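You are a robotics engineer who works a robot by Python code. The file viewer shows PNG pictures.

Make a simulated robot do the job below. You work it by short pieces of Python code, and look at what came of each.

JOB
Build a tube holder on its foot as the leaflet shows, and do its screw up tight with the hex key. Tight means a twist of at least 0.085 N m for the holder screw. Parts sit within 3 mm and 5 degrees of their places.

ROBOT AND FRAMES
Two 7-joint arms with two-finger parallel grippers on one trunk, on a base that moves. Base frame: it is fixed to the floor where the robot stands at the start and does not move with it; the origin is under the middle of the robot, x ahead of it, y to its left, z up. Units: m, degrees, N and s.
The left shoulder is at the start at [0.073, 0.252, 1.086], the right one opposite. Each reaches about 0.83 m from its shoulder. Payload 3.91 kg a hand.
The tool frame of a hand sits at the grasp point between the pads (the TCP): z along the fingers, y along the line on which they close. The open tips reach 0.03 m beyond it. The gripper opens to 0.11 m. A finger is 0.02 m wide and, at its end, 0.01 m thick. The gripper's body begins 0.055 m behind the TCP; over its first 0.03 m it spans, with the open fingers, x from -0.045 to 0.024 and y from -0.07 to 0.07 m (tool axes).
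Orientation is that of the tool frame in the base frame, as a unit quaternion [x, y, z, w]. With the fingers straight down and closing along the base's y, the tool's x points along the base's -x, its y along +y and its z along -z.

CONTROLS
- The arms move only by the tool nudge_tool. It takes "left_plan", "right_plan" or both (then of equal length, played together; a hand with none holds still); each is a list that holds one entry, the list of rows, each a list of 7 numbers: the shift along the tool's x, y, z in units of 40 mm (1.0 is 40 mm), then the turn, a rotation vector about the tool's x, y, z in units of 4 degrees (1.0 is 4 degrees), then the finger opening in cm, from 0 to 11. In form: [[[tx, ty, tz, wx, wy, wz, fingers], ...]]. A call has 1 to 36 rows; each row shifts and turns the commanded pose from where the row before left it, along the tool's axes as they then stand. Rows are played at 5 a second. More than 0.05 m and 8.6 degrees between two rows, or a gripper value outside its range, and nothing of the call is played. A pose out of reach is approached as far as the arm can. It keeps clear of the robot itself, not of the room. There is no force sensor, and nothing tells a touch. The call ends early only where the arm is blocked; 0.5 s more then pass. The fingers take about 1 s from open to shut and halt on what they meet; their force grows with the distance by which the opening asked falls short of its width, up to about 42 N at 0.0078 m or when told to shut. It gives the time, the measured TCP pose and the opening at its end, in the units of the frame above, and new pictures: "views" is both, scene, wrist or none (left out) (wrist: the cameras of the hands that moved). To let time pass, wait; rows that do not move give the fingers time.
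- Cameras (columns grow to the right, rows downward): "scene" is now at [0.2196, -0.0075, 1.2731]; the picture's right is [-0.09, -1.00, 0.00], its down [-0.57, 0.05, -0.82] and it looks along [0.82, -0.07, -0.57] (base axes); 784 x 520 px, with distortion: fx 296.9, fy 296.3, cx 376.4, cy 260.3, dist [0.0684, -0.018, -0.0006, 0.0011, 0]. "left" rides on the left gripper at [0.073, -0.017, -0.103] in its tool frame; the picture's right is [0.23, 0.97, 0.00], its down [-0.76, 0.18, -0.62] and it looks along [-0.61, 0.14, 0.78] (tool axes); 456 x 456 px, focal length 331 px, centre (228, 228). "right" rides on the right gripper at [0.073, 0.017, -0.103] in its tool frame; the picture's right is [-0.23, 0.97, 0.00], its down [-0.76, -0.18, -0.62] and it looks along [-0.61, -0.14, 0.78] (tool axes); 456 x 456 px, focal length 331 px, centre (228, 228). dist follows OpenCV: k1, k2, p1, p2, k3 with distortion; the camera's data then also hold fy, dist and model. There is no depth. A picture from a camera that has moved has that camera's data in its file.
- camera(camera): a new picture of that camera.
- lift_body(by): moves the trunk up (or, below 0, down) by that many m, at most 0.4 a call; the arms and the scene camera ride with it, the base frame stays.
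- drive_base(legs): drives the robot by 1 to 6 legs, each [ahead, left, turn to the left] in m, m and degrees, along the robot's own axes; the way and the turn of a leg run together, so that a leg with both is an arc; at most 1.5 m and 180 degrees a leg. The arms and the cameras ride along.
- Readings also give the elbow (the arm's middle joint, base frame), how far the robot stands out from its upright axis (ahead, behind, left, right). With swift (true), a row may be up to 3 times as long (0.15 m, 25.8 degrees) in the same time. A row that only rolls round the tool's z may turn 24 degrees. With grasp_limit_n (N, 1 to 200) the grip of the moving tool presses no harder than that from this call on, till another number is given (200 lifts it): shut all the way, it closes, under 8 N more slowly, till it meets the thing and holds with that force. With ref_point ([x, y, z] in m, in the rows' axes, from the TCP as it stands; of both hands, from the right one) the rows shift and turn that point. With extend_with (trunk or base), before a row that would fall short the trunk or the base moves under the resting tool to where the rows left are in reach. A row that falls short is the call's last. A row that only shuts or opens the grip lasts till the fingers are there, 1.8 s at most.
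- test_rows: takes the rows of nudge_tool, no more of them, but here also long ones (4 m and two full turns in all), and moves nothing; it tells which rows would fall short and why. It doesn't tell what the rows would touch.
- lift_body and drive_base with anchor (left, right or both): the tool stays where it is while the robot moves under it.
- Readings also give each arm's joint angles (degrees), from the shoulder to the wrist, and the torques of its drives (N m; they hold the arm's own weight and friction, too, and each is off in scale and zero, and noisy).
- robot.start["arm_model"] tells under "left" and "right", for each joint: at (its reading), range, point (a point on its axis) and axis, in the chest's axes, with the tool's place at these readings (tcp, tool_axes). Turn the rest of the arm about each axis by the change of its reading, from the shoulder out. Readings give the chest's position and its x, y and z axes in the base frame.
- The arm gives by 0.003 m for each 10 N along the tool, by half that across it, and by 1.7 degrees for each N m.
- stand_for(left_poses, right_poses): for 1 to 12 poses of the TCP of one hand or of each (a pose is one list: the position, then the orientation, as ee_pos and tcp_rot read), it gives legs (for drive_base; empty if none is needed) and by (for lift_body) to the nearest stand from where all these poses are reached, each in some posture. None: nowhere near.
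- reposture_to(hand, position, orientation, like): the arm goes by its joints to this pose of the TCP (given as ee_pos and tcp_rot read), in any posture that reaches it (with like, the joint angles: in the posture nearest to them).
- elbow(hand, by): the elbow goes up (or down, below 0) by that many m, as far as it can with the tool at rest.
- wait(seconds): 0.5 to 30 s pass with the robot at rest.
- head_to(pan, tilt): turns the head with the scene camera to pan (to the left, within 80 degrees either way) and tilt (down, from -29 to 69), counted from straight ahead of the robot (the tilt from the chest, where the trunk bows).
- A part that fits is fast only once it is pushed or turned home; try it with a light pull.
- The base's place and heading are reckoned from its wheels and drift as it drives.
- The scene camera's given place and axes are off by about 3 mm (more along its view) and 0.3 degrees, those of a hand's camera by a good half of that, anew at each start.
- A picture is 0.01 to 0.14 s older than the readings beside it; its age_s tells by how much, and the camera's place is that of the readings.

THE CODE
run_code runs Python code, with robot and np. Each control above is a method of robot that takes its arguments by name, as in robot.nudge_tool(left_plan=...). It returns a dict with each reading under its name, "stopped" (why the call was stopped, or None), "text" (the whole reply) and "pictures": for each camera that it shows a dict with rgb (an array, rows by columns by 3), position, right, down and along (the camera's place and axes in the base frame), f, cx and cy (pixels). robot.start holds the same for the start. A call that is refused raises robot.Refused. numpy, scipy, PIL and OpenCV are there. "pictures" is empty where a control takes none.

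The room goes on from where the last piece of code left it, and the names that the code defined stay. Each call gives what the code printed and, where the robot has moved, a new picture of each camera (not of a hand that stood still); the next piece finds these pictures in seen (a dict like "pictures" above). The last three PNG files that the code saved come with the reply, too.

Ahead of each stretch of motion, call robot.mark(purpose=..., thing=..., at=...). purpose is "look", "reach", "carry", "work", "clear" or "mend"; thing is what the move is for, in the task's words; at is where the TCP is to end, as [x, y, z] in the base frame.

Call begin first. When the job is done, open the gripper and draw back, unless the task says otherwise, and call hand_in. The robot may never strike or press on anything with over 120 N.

Request:
begin()

```text
The code runs in /workdir/runs/start0.
clock: 0.0
left_ee_pos: [0.5273, 0.1683, 1.1587]
left_tcp_rot: [0.0, 1.0, 0.0, 0.0]
left_gripper_width: 0.11
left_joint angles: [149.3, 28.7, -87.6, 79.1, -67.4, 109.9, -125.0]
left_joint torques: [13.0, -0.54, 8.42, -3.29, -0.11, -0.01, -0.13]
left_elbow: [0.3381, 0.386, 1.2345]
right_ee_pos: [0.4121, -0.1301, 1.1615]
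right_tcp_rot: [0.002, 1.0, 0.002, -0.001]
right_gripper_width: 0.1101
right_joint angles: [142.6, 30.3, -69.0, 102.5, -62.1, 115.2, -97.7]
right_joint torques: [18.85, -0.68, 7.35, -1.51, 0.2, -0.15, -0.13]
right_elbow: [0.349, -0.3985, 1.2064]
trunk travel left (down, up): [-0.35, 0.164]
robot x, y, heading: [-0.0031, -0.0002, -0.0]
stands out: [0.579, 0.306, 0.455, 0.468]
chest position: [0.0553, -0.0002, 1.0966]
chest axes: [[0.8595, 0.0, -0.5112], [0.0, 1.0, 0.0], [0.5112, 0.0, 0.8595]]
head pan, tilt: [-4.9, 35.0]
at 0 s; pictures: scene, right, left
```

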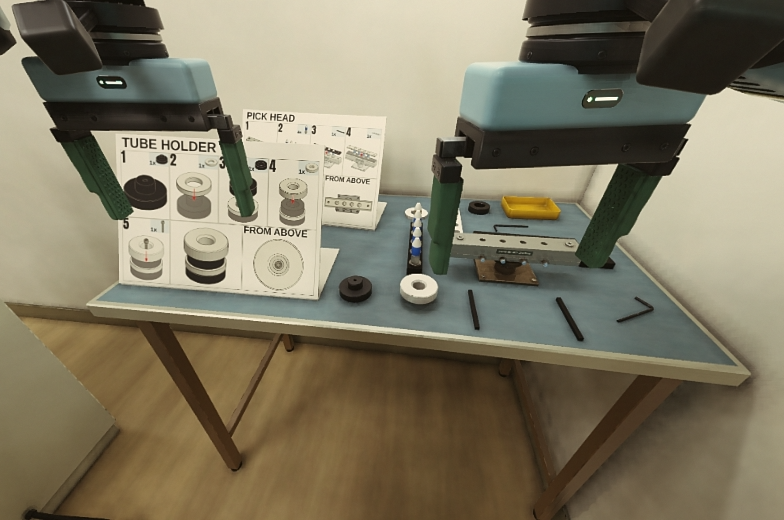

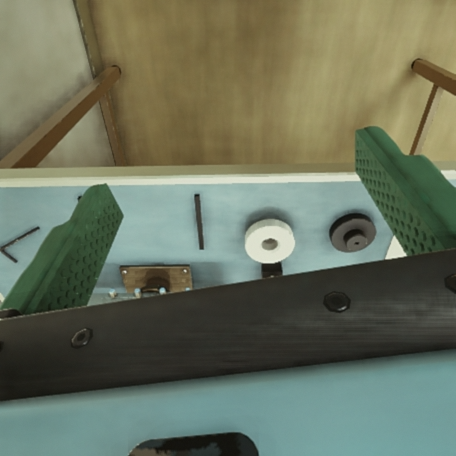

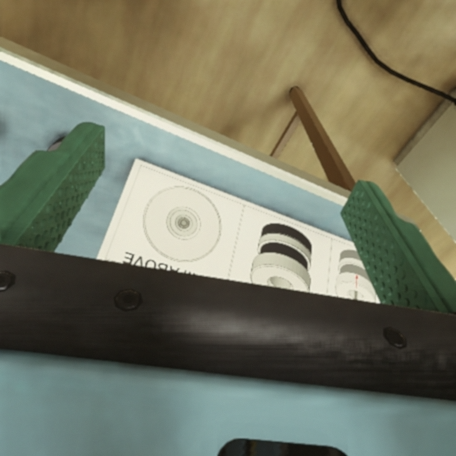

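```python
from PIL import Image
import cv2, json
print(robot.start.keys())
P=robot.start['pictures']
for k,v in P.items():
    print(k,{a:(b if a!='rgb' else b.shape) for a,b in v.items()})
def crop(img,box,s,name):
    x0,y0,x1,y1=box
    im=Image.fromarray(np.asarray(img,dtype=np.uint8)[y0:y1,x0:x1]).resize((int((x1-x0)*s),int((y1-y0)*s)),Image.LANCZOS); im.save(name)
crop(P['scene']['rgb'],(100,100,400,320),4,'a.png')
crop(P['scene']['rgb'],(320,180,680,360),4,'b.png')
print(robot.start['arm_model'])
```

```text
dict_keys(['stopped', 'text', 'clock', 'left_ee_pos', 'left_tcp_rot', 'left_gripper_width', 'left_joint angles', 'left_joint torques', 'left_elbow', 'right_ee_pos', 'right_tcp_rot', 'right_gripper_width', 'right_joint angles', 'right_joint torques', 'right_elbow', 'trunk travel left (down, up)', 'robot x, y, heading', 'stands out', 'chest position', 'chest axes', 'head pan, tilt', 'pictures', 'arm_model'])
scene {'position': array([ 0.2196, -0.0075,  1.2731]), 'right': array([-0.0855, -0.9963,  0.    ]), 'down': array([-0.5714,  0.049 , -0.8192]), 'along': array([ 0.8162, -0.07  , -0.5735]), 'f': 296.9, 'cx': 376.4, 'cy': 260.3, 'fy': 296.3, 'dist': array([ 0.0684, -0.018 , -0.0006,  0.0011,  0.    ]), 'model': 'radial', 'age_s': 0.03, 'rgb': (520, 784, 3)}
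right {'position': array([ 0.3397, -0.113 ,  1.2658]), 'right': array([0.2301, 0.9732, 0.0013]), 'down': array([ 0.7603, -0.1806,  0.6239]), 'along': array([ 0.6074, -0.1425, -0.7815]), 'f': 331.0, 'cx': 228.0, 'cy': 228.0, 'age_s': 0.039, 'rgb': (456, 456, 3)}
left {'position': array([0.4558, 0.1512, 1.2618]), 'right': array([-2.286e-01,  9.736e-01, -4.000e-04]), 'down': array([0.7619, 0.1792, 0.6224]), 'along': array([ 0.6061,  0.1419, -0.7826]), 'f': 331.0, 'cx': 228.0, 'cy': 228.0, 'age_s': 0.038, 'rgb': (456, 456, 3)}
{'left': {'at': [149.33, 28.71, -87.59, 79.1, -67.36, 109.91, -124.97], 'range': [[-66.0, 170.0], [-23.0, 147.0], [-147.0, 147.0], [2.0, 144.0], [-164.0, 164.0], [-115.0, 115.0], [-172.0, 172.0]], 'point': [[0.02, 0.182, 0.0], [0.02, 0.252, 0.0], [0.0647, 0.3, 0.0753], [0.1752, 0.3856, 0.2641], [0.2156, 0.329, 0.3398], [0.2761, 0.1683, 0.4587], [0.3042, 0.1682, 0.4114]], 'axis': [[0.0, -1.0, 0.0], [-0.8601, 0.0, 0.5101], [-0.4474, -0.4803, -0.7544], [0.8696, -0.0368, -0.4923], [-0.2896, 0.7696, -0.5691], [0.7038, 0.5741, 0.4184], [-0.5113, 0.0005, 0.8594]], 'slides': [False, False, False, False, False, False, False], 'tcp': [0.3733, 0.1682, 0.2954], 'tool_axes': [[-0.8594, -0.0012, -0.5113], [-0.0008, 1.0, -0.0011], [0.5113, -0.0005, -0.8594]]}, 'right': {'at': [142.57, 30.26, -68.95, 102.54, -62.1, 115.16, -97.68], 'range': [[-66.0, 170.0], [-23.0, 147.0], [-147.0, 147.0], [2.0, 144.0], [-164.0, 164.0], [-115.0, 115.0], [-172.0, 172.0]], 'point': [[0.02, -0.182, 0.0], [0.02, -0.252, 0.0], [0.0724, -0.3023, 0.0685], [0.1948, -0.3955, 0.246], [0.199, -0.3169, 0.3121], [0.1753, -0.1297, 0.4017], [0.2035, -0.1296, 0.3544]], 'axis': [[0.0, -1.0, 0.0], [0.794, 0.0, -0.6079], [0.5251, -0.5039, 0.6859], [-0.8511, -0.3102, 0.4236], [-0.1133, 0.8963, 0.4287], [-0.8513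, 0.1349, -0.507], [0.5118, 0.0013, -0.8591]], 'slides': [False, False, False, False, False, False, False], 'tcp': [0.2726, -0.1294, 0.2384], 'tool_axes': [[-0.8591, 0.0012, -0.5118], [0.0004, 1.0, 0.0017], [0.5118, 0.0013, -0.8591]]}}
at 0 s; pictures: a.png, b.png
```

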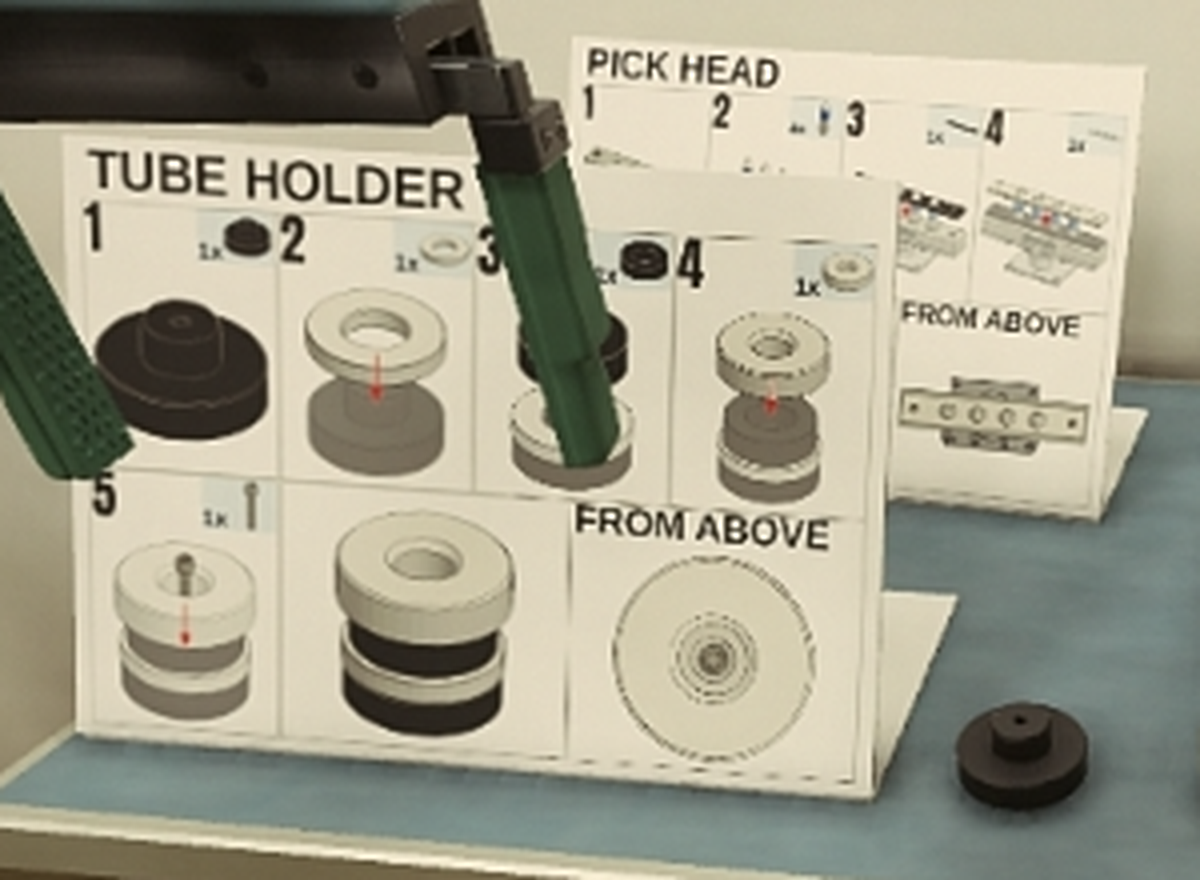

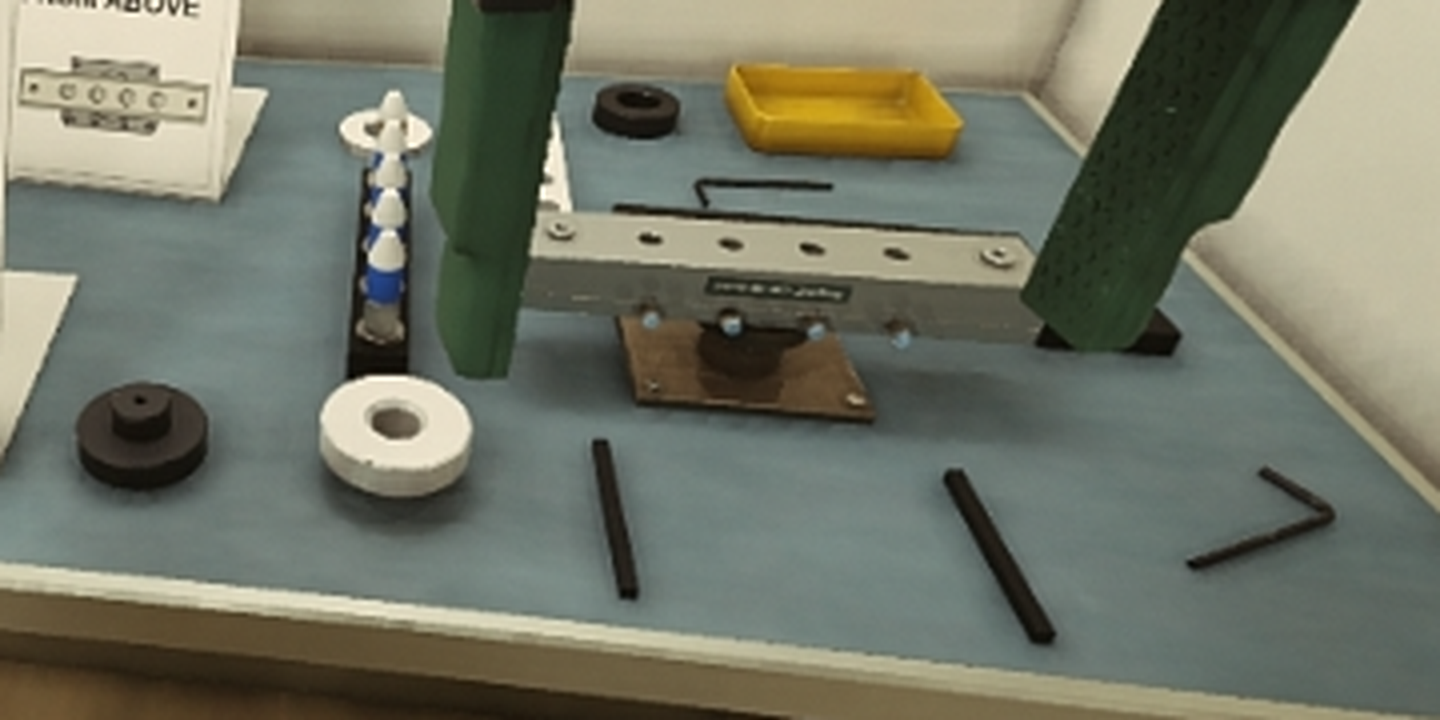

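```python
from scipy.spatial.transform import Rotation as Rot
def ray(c,u,v):
    if 'dist' in c:
        K=np.array([[c['f'],0,c['cx']],[0,c['fy'],c['cy']],[0,0,1]])
        x,y=cv2.undistortPointsIter(np.array([[[u,v]]],float),K,np.array(c['dist'],float),None,None,(3,100,1e-9))[0,0]
    else:
        x,y=(u-c['cx'])/c['f'],(v-c['cy'])/c['f']
    d=np.array(c['along'])+x*np.array(c['right'])+y*np.array(c['down'])
    return np.array(c['position'],float),d/np.linalg.norm(d)
def proj(c,p):
    p=np.atleast_2d(np.array(p,float))-c['position']
    q=np.stack([p@c['right'],p@c['down'],p@c['along']],1)
    if 'dist' in c:
        K=np.array([[c['f'],0,c['cx']],[0,c['fy'],c['cy']],[0,0,1]])
        return cv2.projectPoints(q,np.zeros(3),np.zeros(3),K,np.array(c['dist'],float))[0][:,0]
    return q[:,:2]/q[:,2:]*c['f']+[c['cx'],c['cy']]
def onz(c,u,v,z):
    o,d=ray(c,u,v); return o+d*(z-o[2])/d[2]
def tri(*obs):
    A=np.zeros((3,3));b=np.zeros(3);rs=[]
    for c,u,v in obs:
        o,d=ray(c,u,v);M=np.eye(3)-np.outer(d,d);A+=M;b+=M@o;rs.append((o,M))
    p=np.linalg.solve(A,b)
    return p,[float(np.linalg.norm(M@(p-o))) for o,M in rs]
np.set_printoptions(precision=4,suppress=True)
S0,R0,L0=P['scene'],P['right'],P['left']
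print('foot top',tri((S0,354.5,279.7),(R0,357,241)))
print('cap top',tri((S0,418.5,285.5),(R0,270,243)))
print('bar end',tri((S0,476.5,328),(R0,197,195)))
print('bar end',tri((S0,469.5,290),(R0,201,248)))
crop(R0['rgb'],(0,150,456,330),3,'a.png')
crop(S0['rgb'],(390,185,570,265),8,'b.png')
```

```text
foot top (array([ 0.6908, -0.0027,  0.8985]), [0.0016120285639589732, 0.001612028563958845])
cap top (array([ 0.6674, -0.128 ,  0.8948]), [0.0027054113661419397, 0.0027054113661419067])
bar end (array([ 0.5835, -0.2196,  0.8575]), [0.0036011830319338974, 0.0036011830319339585])
bar end (array([ 0.6792, -0.24  ,  0.8647]), [0.00271464302520553, 0.002714643025205585])
at 0 s; pictures: a.png, b.png
```

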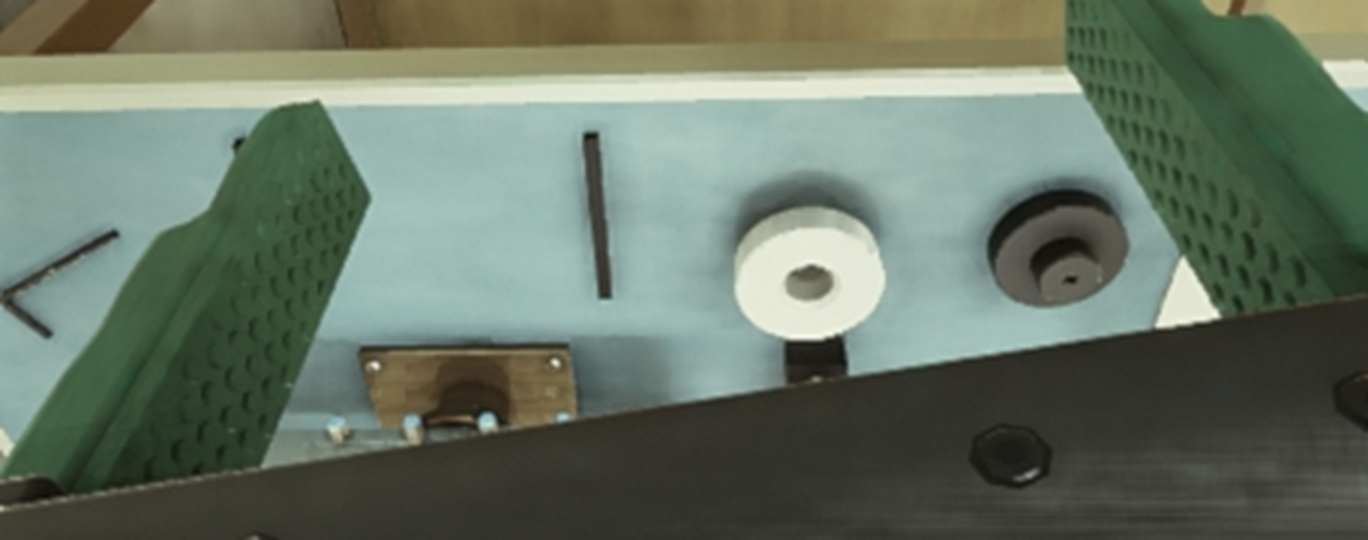

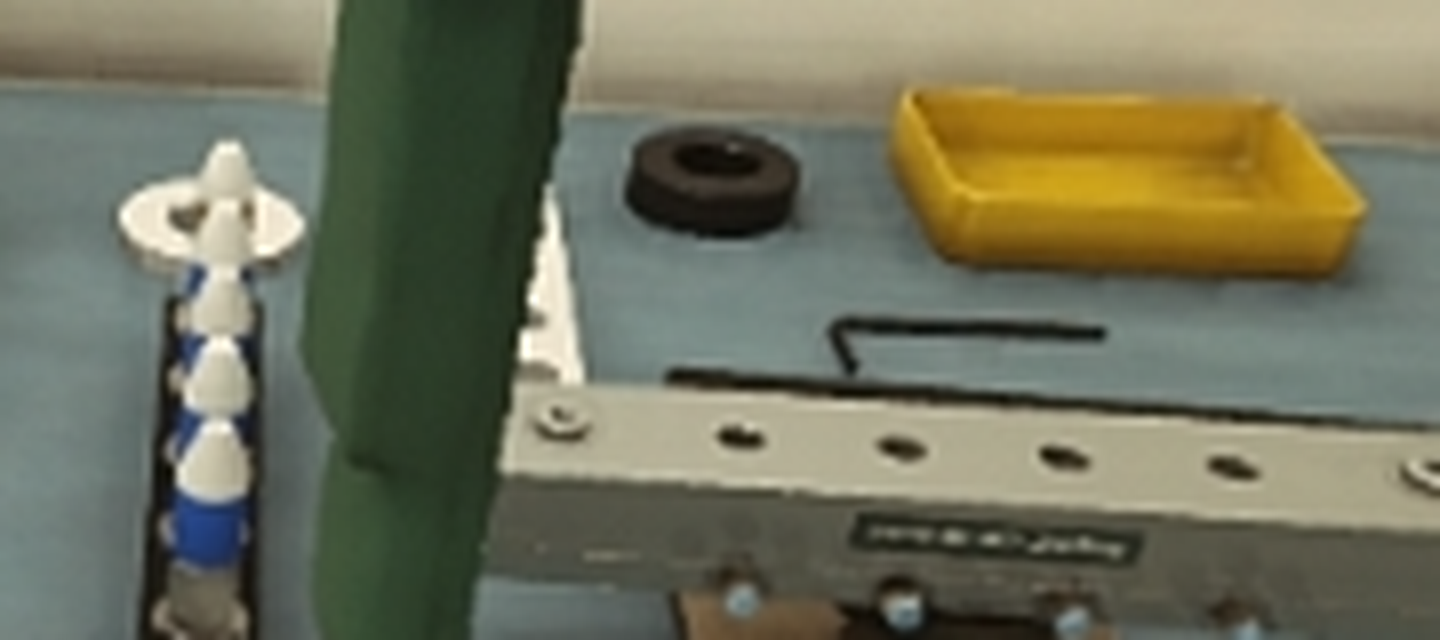

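```python
for n,(u,v,z) in dict(wring=(416.5,212.5,.87),bring=(479,204.5,.88),tray=(530,210,.865),key1c=(495,225.5,.862),key1e=(528,226.5,.862),key1s=(496.5,231.5,.862),key2c=(653,308.5,.862),key2e=(617.5,321,.862),key2s=(636,297.5,.862),
  blockR=(612,265,.87),blockL=(580,264,.87),cNL=(87,304,.86),cNR=(750,374,.86),cFR=(577,203,.86),far=(385,195,.86),leafR=(320,299,.86),leafRb=(339,249,.86),leafL=(119,283,.86),leaf2=(375,230,.86),noz1=(414.5,272,.86),noz2=(416,223,.87),bar2a=(559,298,.865),bar2b=(580,339,.865)).items():
    print(n,onz(S0,u,v,z))
crop(S0['rgb'],(540,200,700,340),8,'b.png')
```

```text
wring [ 1.0376 -0.2009  0.87  ]
bring [ 1.0538 -0.3993  0.88  ]
tray [ 1.0297 -0.5521  0.865 ]
key1c [ 0.9488 -0.4102  0.862 ]
key1e [ 0.934 -0.498  0.862]
key1s [ 0.9148 -0.4002  0.862 ]
key2c [ 0.6012 -0.5639  0.862 ]
key2e [ 0.5754 -0.4764  0.862 ]
key2s [ 0.6324 -0.5574  0.862 ]
blockR [ 0.7296 -0.5795  0.87  ]
blockL [ 0.7391 -0.514   0.87  ]
cNL [0.7079 0.5123 0.86  ]
cNR [ 0.4613 -0.5911  0.86  ]
cFR [ 1.073  -0.7282  0.86  ]
far [ 1.2052 -0.1224  0.86  ]
leafR [0.6799 0.0685 0.86  ]
leafRb [0.8661 0.0333 0.86  ]
leafL [0.7701 0.492  0.86  ]
leaf2 [ 0.9576 -0.0668  0.86  ]
noz1 [ 0.7533 -0.141   0.86  ]
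noz2 [ 0.9703 -0.1862  0.87  ]
bar2a [ 0.6388 -0.4073  0.865 ]
bar2b [ 0.5379 -0.3816  0.865 ]
at 0 s; pictures: b.png
```

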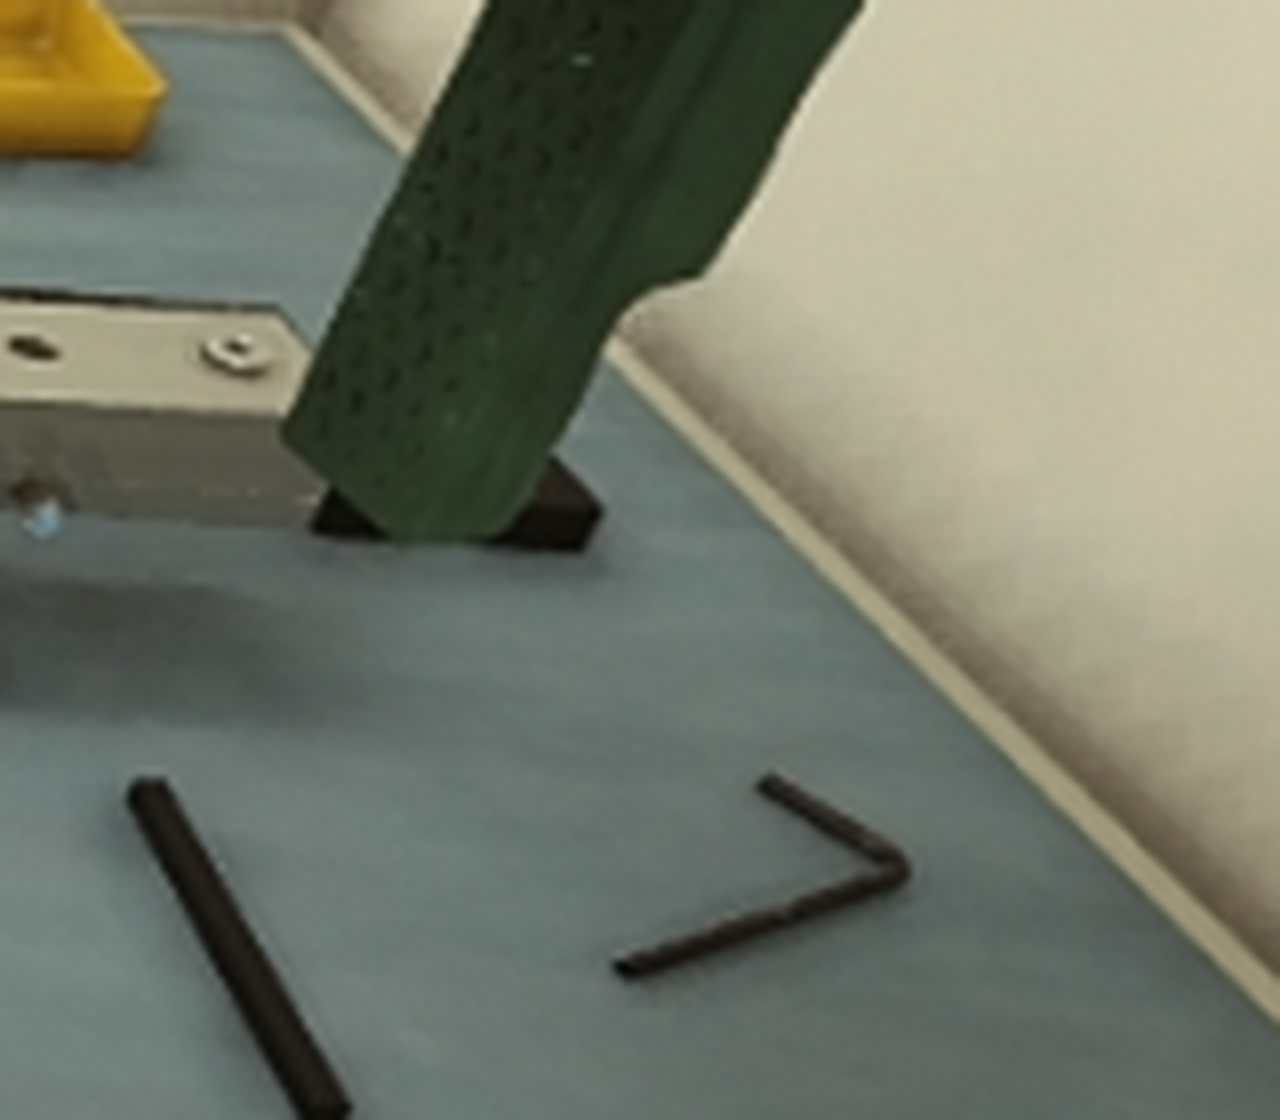

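```python
robot.mark(purpose="look",thing="holder screw and the wall beside the table",at=[0.412,-0.13,1.161])
r=robot.head_to(pan=-50,tilt=35)
S1=r['pictures']['scene']; print(r['text'])
print({a:b for a,b in S1.items() if a!='rgb'})
```

```text
clock: 1.5
left_ee_pos: [0.5273, 0.1683, 1.1587]
left_tcp_rot: [0.0, 1.0, 0.0, 0.0]
left_gripper_width: 0.11
left_joint angles: [149.3, 28.7, -87.6, 79.1, -67.4, 109.9, -125.0]
left_joint torques: [12.95, -0.58, 8.41, -3.2, -0.11, 0.02, -0.13]
left_elbow: [0.3381, 0.386, 1.2345]
right_ee_pos: [0.4121, -0.1301, 1.1615]
right_tcp_rot: [0.002, 1.0, 0.002, -0.001]
right_gripper_width: 0.1101
right_joint angles: [142.6, 30.3, -69.0, 102.5, -62.1, 115.2, -97.7]
right_joint torques: [19.02, -1.02, 6.97, -1.85, 0.21, -0.11, -0.14]
right_elbow: [0.349, -0.3985, 1.2064]
trunk travel left (down, up): [-0.35, 0.164]
robot x, y, heading: [-0.0031, -0.0002, -0.0]
stands out: [0.579, 0.306, 0.455, 0.468]
chest position: [0.0553, -0.0002, 1.0966]
chest axes: [[0.8595, 0.0, -0.5112], [0.0, 1.0, 0.0], [0.5112, 0.0, 0.8595]]
head pan, tilt: [-50.0, 35.0]
{'position': array([ 0.1885, -0.0674,  1.2731]), 'right': array([-0.7662, -0.6426,  0.    ]), 'down': array([-0.3686,  0.4395, -0.8191]), 'along': array([ 0.5264, -0.6276, -0.5737]), 'f': 296.9, 'cx': 376.4, 'cy': 260.3, 'fy': 296.3, 'dist': array([ 0.0684, -0.018 , -0.0006,  0.0011,  0.    ]), 'model': 'radial', 'age_s': 0.047}
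at 2 s; pictures: scene
```

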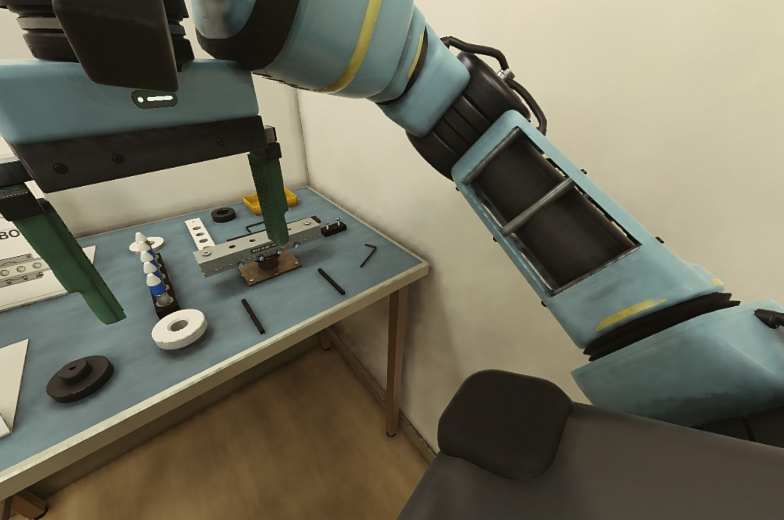

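```python
crop(S1['rgb'],(290,190,400,280),12,'a.png')
crop(S1['rgb'],(30,190,300,420),5,'b.png')
for uv in [(400,427),(430,463),(345,350)]:
    p=onz(S1,*uv,0.0); print(p, p[:2]@[0.976,-0.218], p[:2]@[0.218,0.976])
print(tri((S0,354.5,279.7),(R0,357,241),(S1,73.5,367.5)))
print(tri((S0,653,308.5),(S1,374.5,246)))
print(tri((S0,750,374),(S1,430,263)))
```

```text
[ 0.5152 -0.6069  0.    ] 0.6351491095136523 -0.4799774600061074
[ 0.3555 -0.5765  0.    ] 0.47268869006830017 -0.4851905319897685
[ 0.9585 -0.7313  0.    ] 1.0949530404478476 -0.5047941751383646
(array([ 0.6919, -0.0022,  0.8971]), [0.0015938213928859753, 0.0017344661788888476, 0.0007015886206187647])
(array([ 0.5634, -0.5081,  0.9055]), [0.0021929089866656484, 0.00219290898666565])
(array([ 0.4635, -0.5957,  0.8573]), [0.0005298198988530167, 0.0005298198988530948])
at 2 s; pictures: a.png, b.png
```

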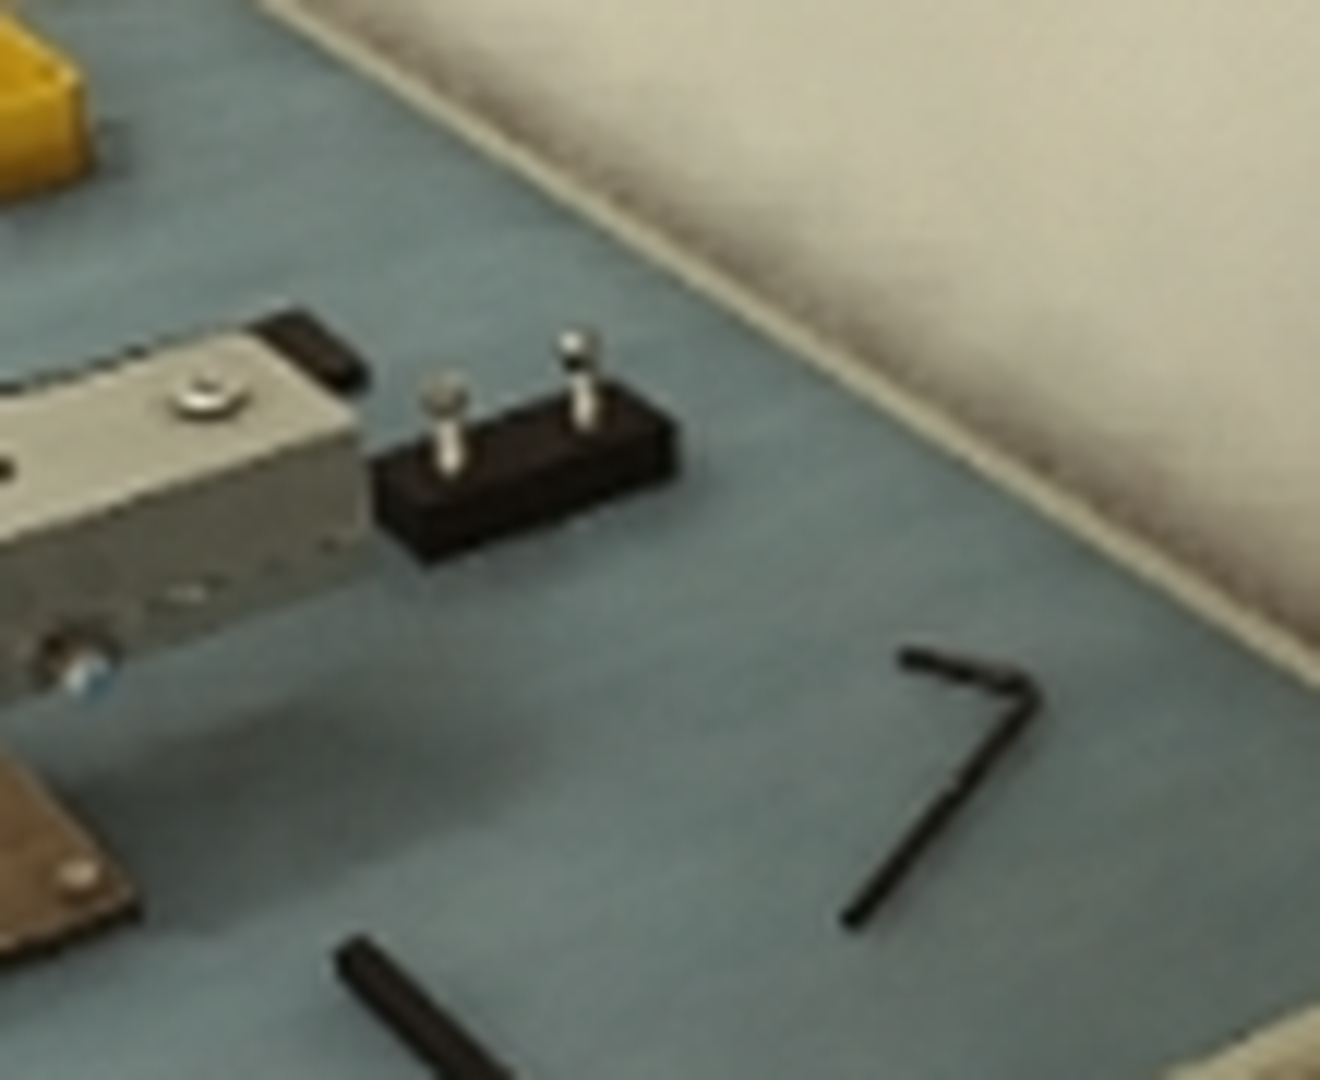

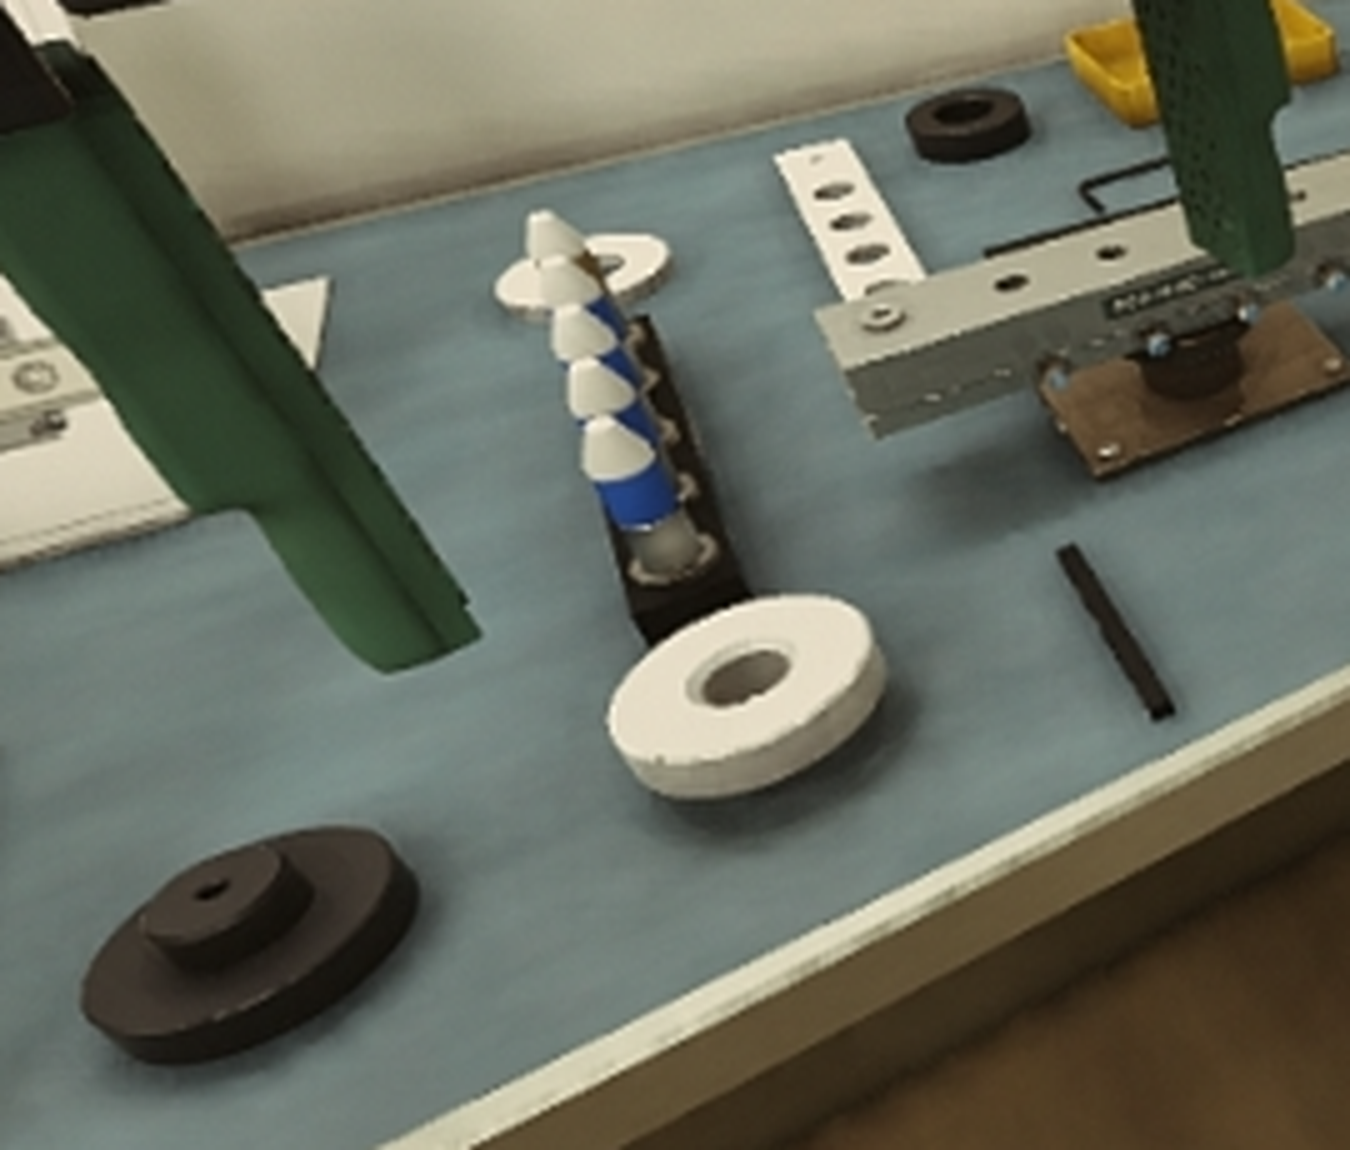

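```python
robot.mark(purpose="look",thing="room between the robot's front and the table",at=[0.412,-0.13,1.161])
r=robot.head_to(pan=0,tilt=66)
S2=r['pictures']['scene']
print({a:b for a,b in S2.items() if a!='rgb'})
def qdown(yaw=0,tilt=0):
    # yaw about vertical, tilt>0: fingers point forward
    return (Rot.from_euler('z',yaw,degrees=True)*Rot.from_euler('y',-tilt,degrees=True)*Rot.from_quat([0,1,0,0]))
def pose(p,R): return [float(x) for x in list(p)+list(R.as_quat())]
for t in (0,20,35):
    print(t,robot.stand_for(right_poses=[pose([1.04,-.2,.895],qdown(-12,t)),pose([1.055,-.4,.895],qdown(-12,t)),pose([.69,0,.92],qdown(-12,t))])['text'])
```

```text
{'position': array([0.1914, 0.0001, 1.2322]), 'right': array([ 0.0005, -1.    ,  0.    ]), 'down': array([-0.9134, -0.0005, -0.407 ]), 'along': array([ 0.407 ,  0.0002, -0.9134]), 'f': 296.9, 'cx': 376.4, 'cy': 260.3, 'fy': 296.3, 'dist': array([ 0.0684, -0.018 , -0.0006,  0.0011,  0.    ]), 'model': 'radial', 'age_s': 0.023}
0 legs: [[0.375, -0.075, 0.0], [0.0, 0.0, 30.0]]
by: 0.0
20 legs: [[0.375, 0.0, 0.0], [0.0, 0.0, 15.0]]
by: 0.0
35 legs: [[0.3, -0.075, 0.0], [0.0, 0.0, 15.0]]
by: 0.0
at 3 s; pictures: scene
```

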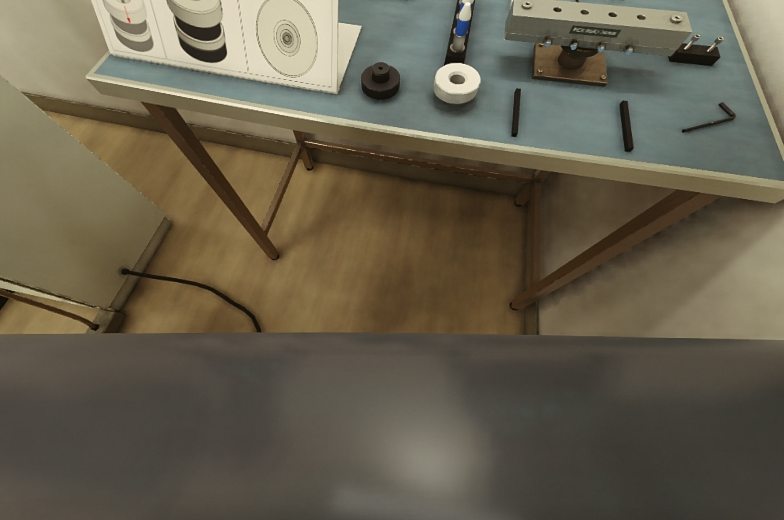

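```python
ZT=0.859
U=np.array([0.976,-0.218,0]);U/=np.linalg.norm(U);V=np.array([-U[1],U[0],0])
def uv(p): return np.array([p@U,p@V,p[2]])
def fromuv(u,v,z): return u*U+v*V+np.array([0,0,z])
print('leaf BR',tri((S0,319.5,299.5),(L0,135,159),(S2,336,92)))
a=onz(S0,319.5,299.5,ZT);b=onz(S0,119,283.5,ZT);c=onz(S0,339,249,ZT)
print(uv(a),uv(b),uv(c))
n=(b-a)/np.linalg.norm(b-a)
for nm,px,ref in (('TR',(324.5,145.5),a),('TL',(116,134.5),b)):
    o,d=ray(S0,*px);p=o+d*((ref-o)@n)/(d@n);print(nm,p,uv(p))
print('cable',onz(S2,260,330,0),onz(S2,200,287,0),'cab',onz(S2,170,222,0),onz(S2,110,330,0),'legs',uv(onz(S2,275,258,0)),uv(onz(S2,515,306,0)))
crop(S2['rgb'],(340,0,560,150),6,'a.png')
crop(S2['rgb'],(600,10,760,160),8,'b.png')
```

```text
leaf BR (array([0.6844, 0.073 , 0.8574]), [0.0034436835333976367, 0.0034983054431920596, 0.0037186275985886534])
[0.6481 0.2161 0.859 ] [0.6438 0.6482 0.859 ] [0.8395 0.2217 0.859 ]
TR [0.8179 0.0401 1.125 ] [0.7894 0.2175 1.125 ]
TL [0.9202 0.4601 1.1224] [0.7978 0.6497 1.1224]
cable [0.429 0.474 0.   ] [0.6143 0.7566 0.    ] cab [0.9364 0.9684 0.    ] [0.4361 1.0576 0.    ] legs [ 0.6333  0.6125 -0.    ] [ 0.6442 -0.4504  0.    ]
at 3 s; pictures: a.png, b.png
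```

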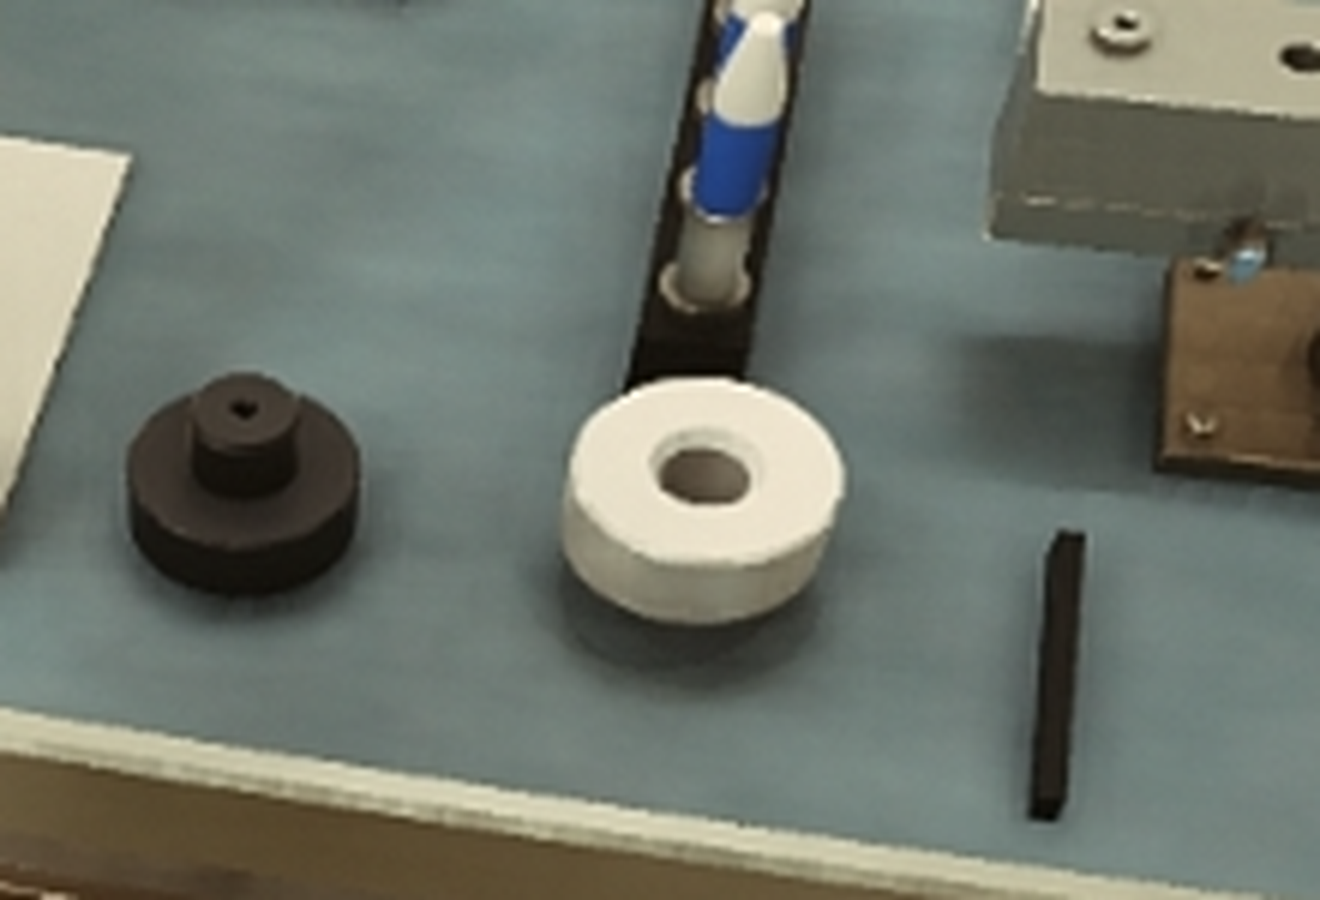

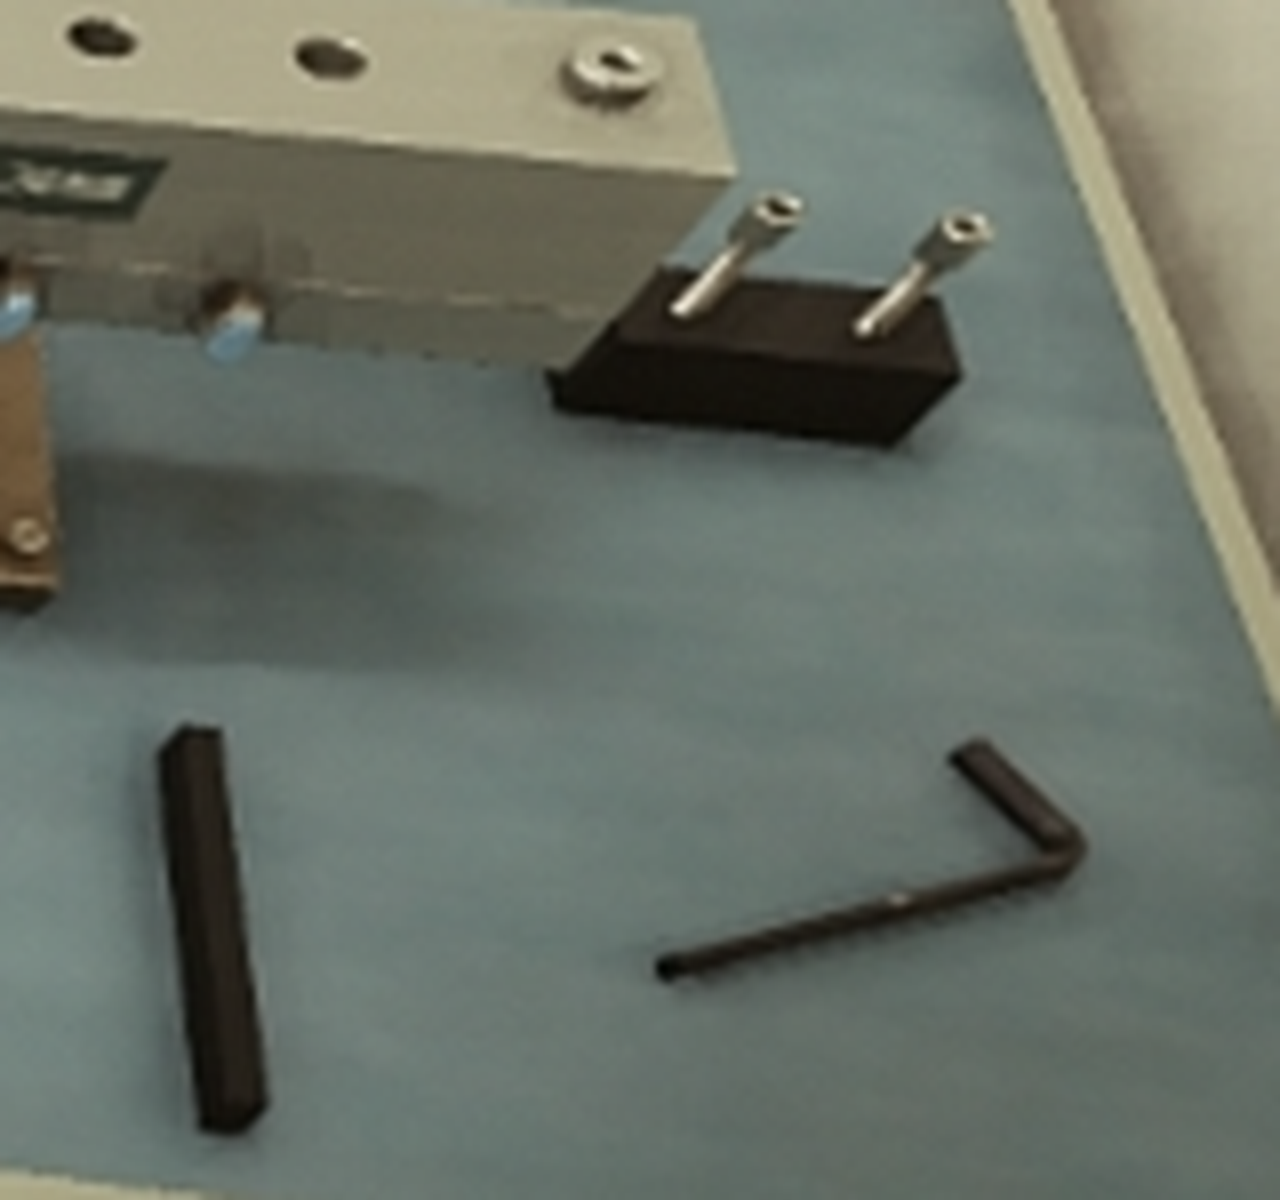

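```python
print('key long end',tri((S0,617.7,321),(S1,290+850/12,190+920/12),(S2,600+665/8,10+968/8),(R0,39,228)))
print('key corner',tri((S0,540+900/8,200+870/8),(S1,290+1030/12,190+690/12),(S2,600+1075/8,10+850/8),(R0,1,249.5)))
print('key short end',tri((S0,540+765/8,200+783/8),(S1,290+905/12,190+657/12),(S2,600+968/8,10+752/8),(R0,17,262)))
for nm,a,b in (('s1 top',(445,380),(778,208)),('s1 base',(452,472),(680,315)),('s2 top',(575,340),(965,226)),('s2 base',(586,425),(863,333))):
    print(nm,tri((S1,290+a[0]/12,190+a[1]/12),(S2,600+b[0]/8,10+b[1]/8)))
# block
bl=onz(S2,600+890/8,10+447/8,ZT);print(bl,uv(bl))
def height(c,px,base):
    o,d=ray(c,*px); t=((base-o)[:2]@d[:2])/(d[:2]@d[:2]); return o+t*d
bt=height(S2,(600+962/8,10+378/8),bl);print(bt)
for a,b in (((680,315),(778,208)),((863,333),(965,226))):
    p=onz(S2,600+a[0]/8,10+a[1]/8,bt[2]);q=height(S2,(600+b[0]/8,10+b[1]/8),p);print(p,uv(p),q)
def circ(c,ctr,r,n=72):
    a=np.linspace(0,2*np.pi,n,endpoint=False)
    return proj(c,np.array(ctr)+r*np.stack([np.cos(a),np.sin(a),0*a],1))
def overlay(c,box,s,name,curves=(),pts=(),gain=1.0,gamma=1.0):
    x0,y0,x1,y1=box
    src=(255*np.clip(gain*(np.asarray(c['rgb'],float)/255),0,1)**gamma).astype(np.uint8)
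    im=np.array(Image.fromarray(src[y0:y1,x0:x1]).resize((int((x1-x0)*s),int((y1-y0)*s)),Image.BICUBIC))
    for cu in curves:
        for q in cu:
            cv2.circle(im,(int(round((q[0]+.5-x0)*s-.5)),int(round((q[1]+.5-y0)*s-.5))),1,(255,0,0),-1)
    for q in pts:
        cv2.drawMarker(im,(int(round((q[0]+.5-x0)*s-.5)),int(round((q[1]+.5-y0)*s-.5))),(255,0,255),cv2.MARKER_CROSS,14,1)
    Image.fromarray(im).save(name)
F=np.array([0.692,-0.002,0])
overlay(S2,(340,40,500,120),8,'a.png',[circ(S2,F+[0,0,ZT],.031),circ(S2,F+[0,0,ZT+.018],.031),circ(S2,F+[0,0,ZT+.038],.014),circ(S2,[.667,-.128,.895],.036),circ(S2,[.667,-.128,.875],.036)])
```

```text
key long end (array([ 0.5809, -0.4787,  0.8603]), [0.00358248372052917, 0.0024646067915639848, 0.005298241642648287, 0.006688575967820808])
key corner (array([ 0.6041, -0.561 ,  0.8644]), [0.004441303579759424, 0.002451976721898376, 0.0055764997060427845, 0.006553805485568005])
key short end (array([ 0.6373, -0.5579,  0.861 ]), [0.003904370326615898, 0.0025199113492682924, 0.005947460234553675, 0.007542231826929697])
s1 top (array([ 0.7131, -0.5   ,  0.9236]), [3.8236914777334074e-05, 3.823691477724297e-05])
s1 base (array([ 0.7034, -0.4908,  0.9093]), [0.000395548307914869, 0.00039554830791481194])
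s2 top (array([ 0.6965, -0.5222,  0.9297]), [9.16896125088334e-05, 9.168961250881614e-05])
s2 base (array([ 0.6964, -0.5228,  0.9096]), [0.0003188201621394359, 0.0003188201621391514])
[ 0.7371 -0.5948  0.859 ] [ 0.849  -0.4198  0.859 ]
[ 0.7369 -0.5949  0.8741]
[ 0.7599 -0.5445  0.8741] [ 0.8603 -0.3658  0.8741] [ 0.7597 -0.5448  0.8959]
[ 0.7525 -0.5806  0.8741] [ 0.861  -0.4026  0.8741] [ 0.7526 -0.5804  0.8959]
at 3 s; pictures: a.png
```

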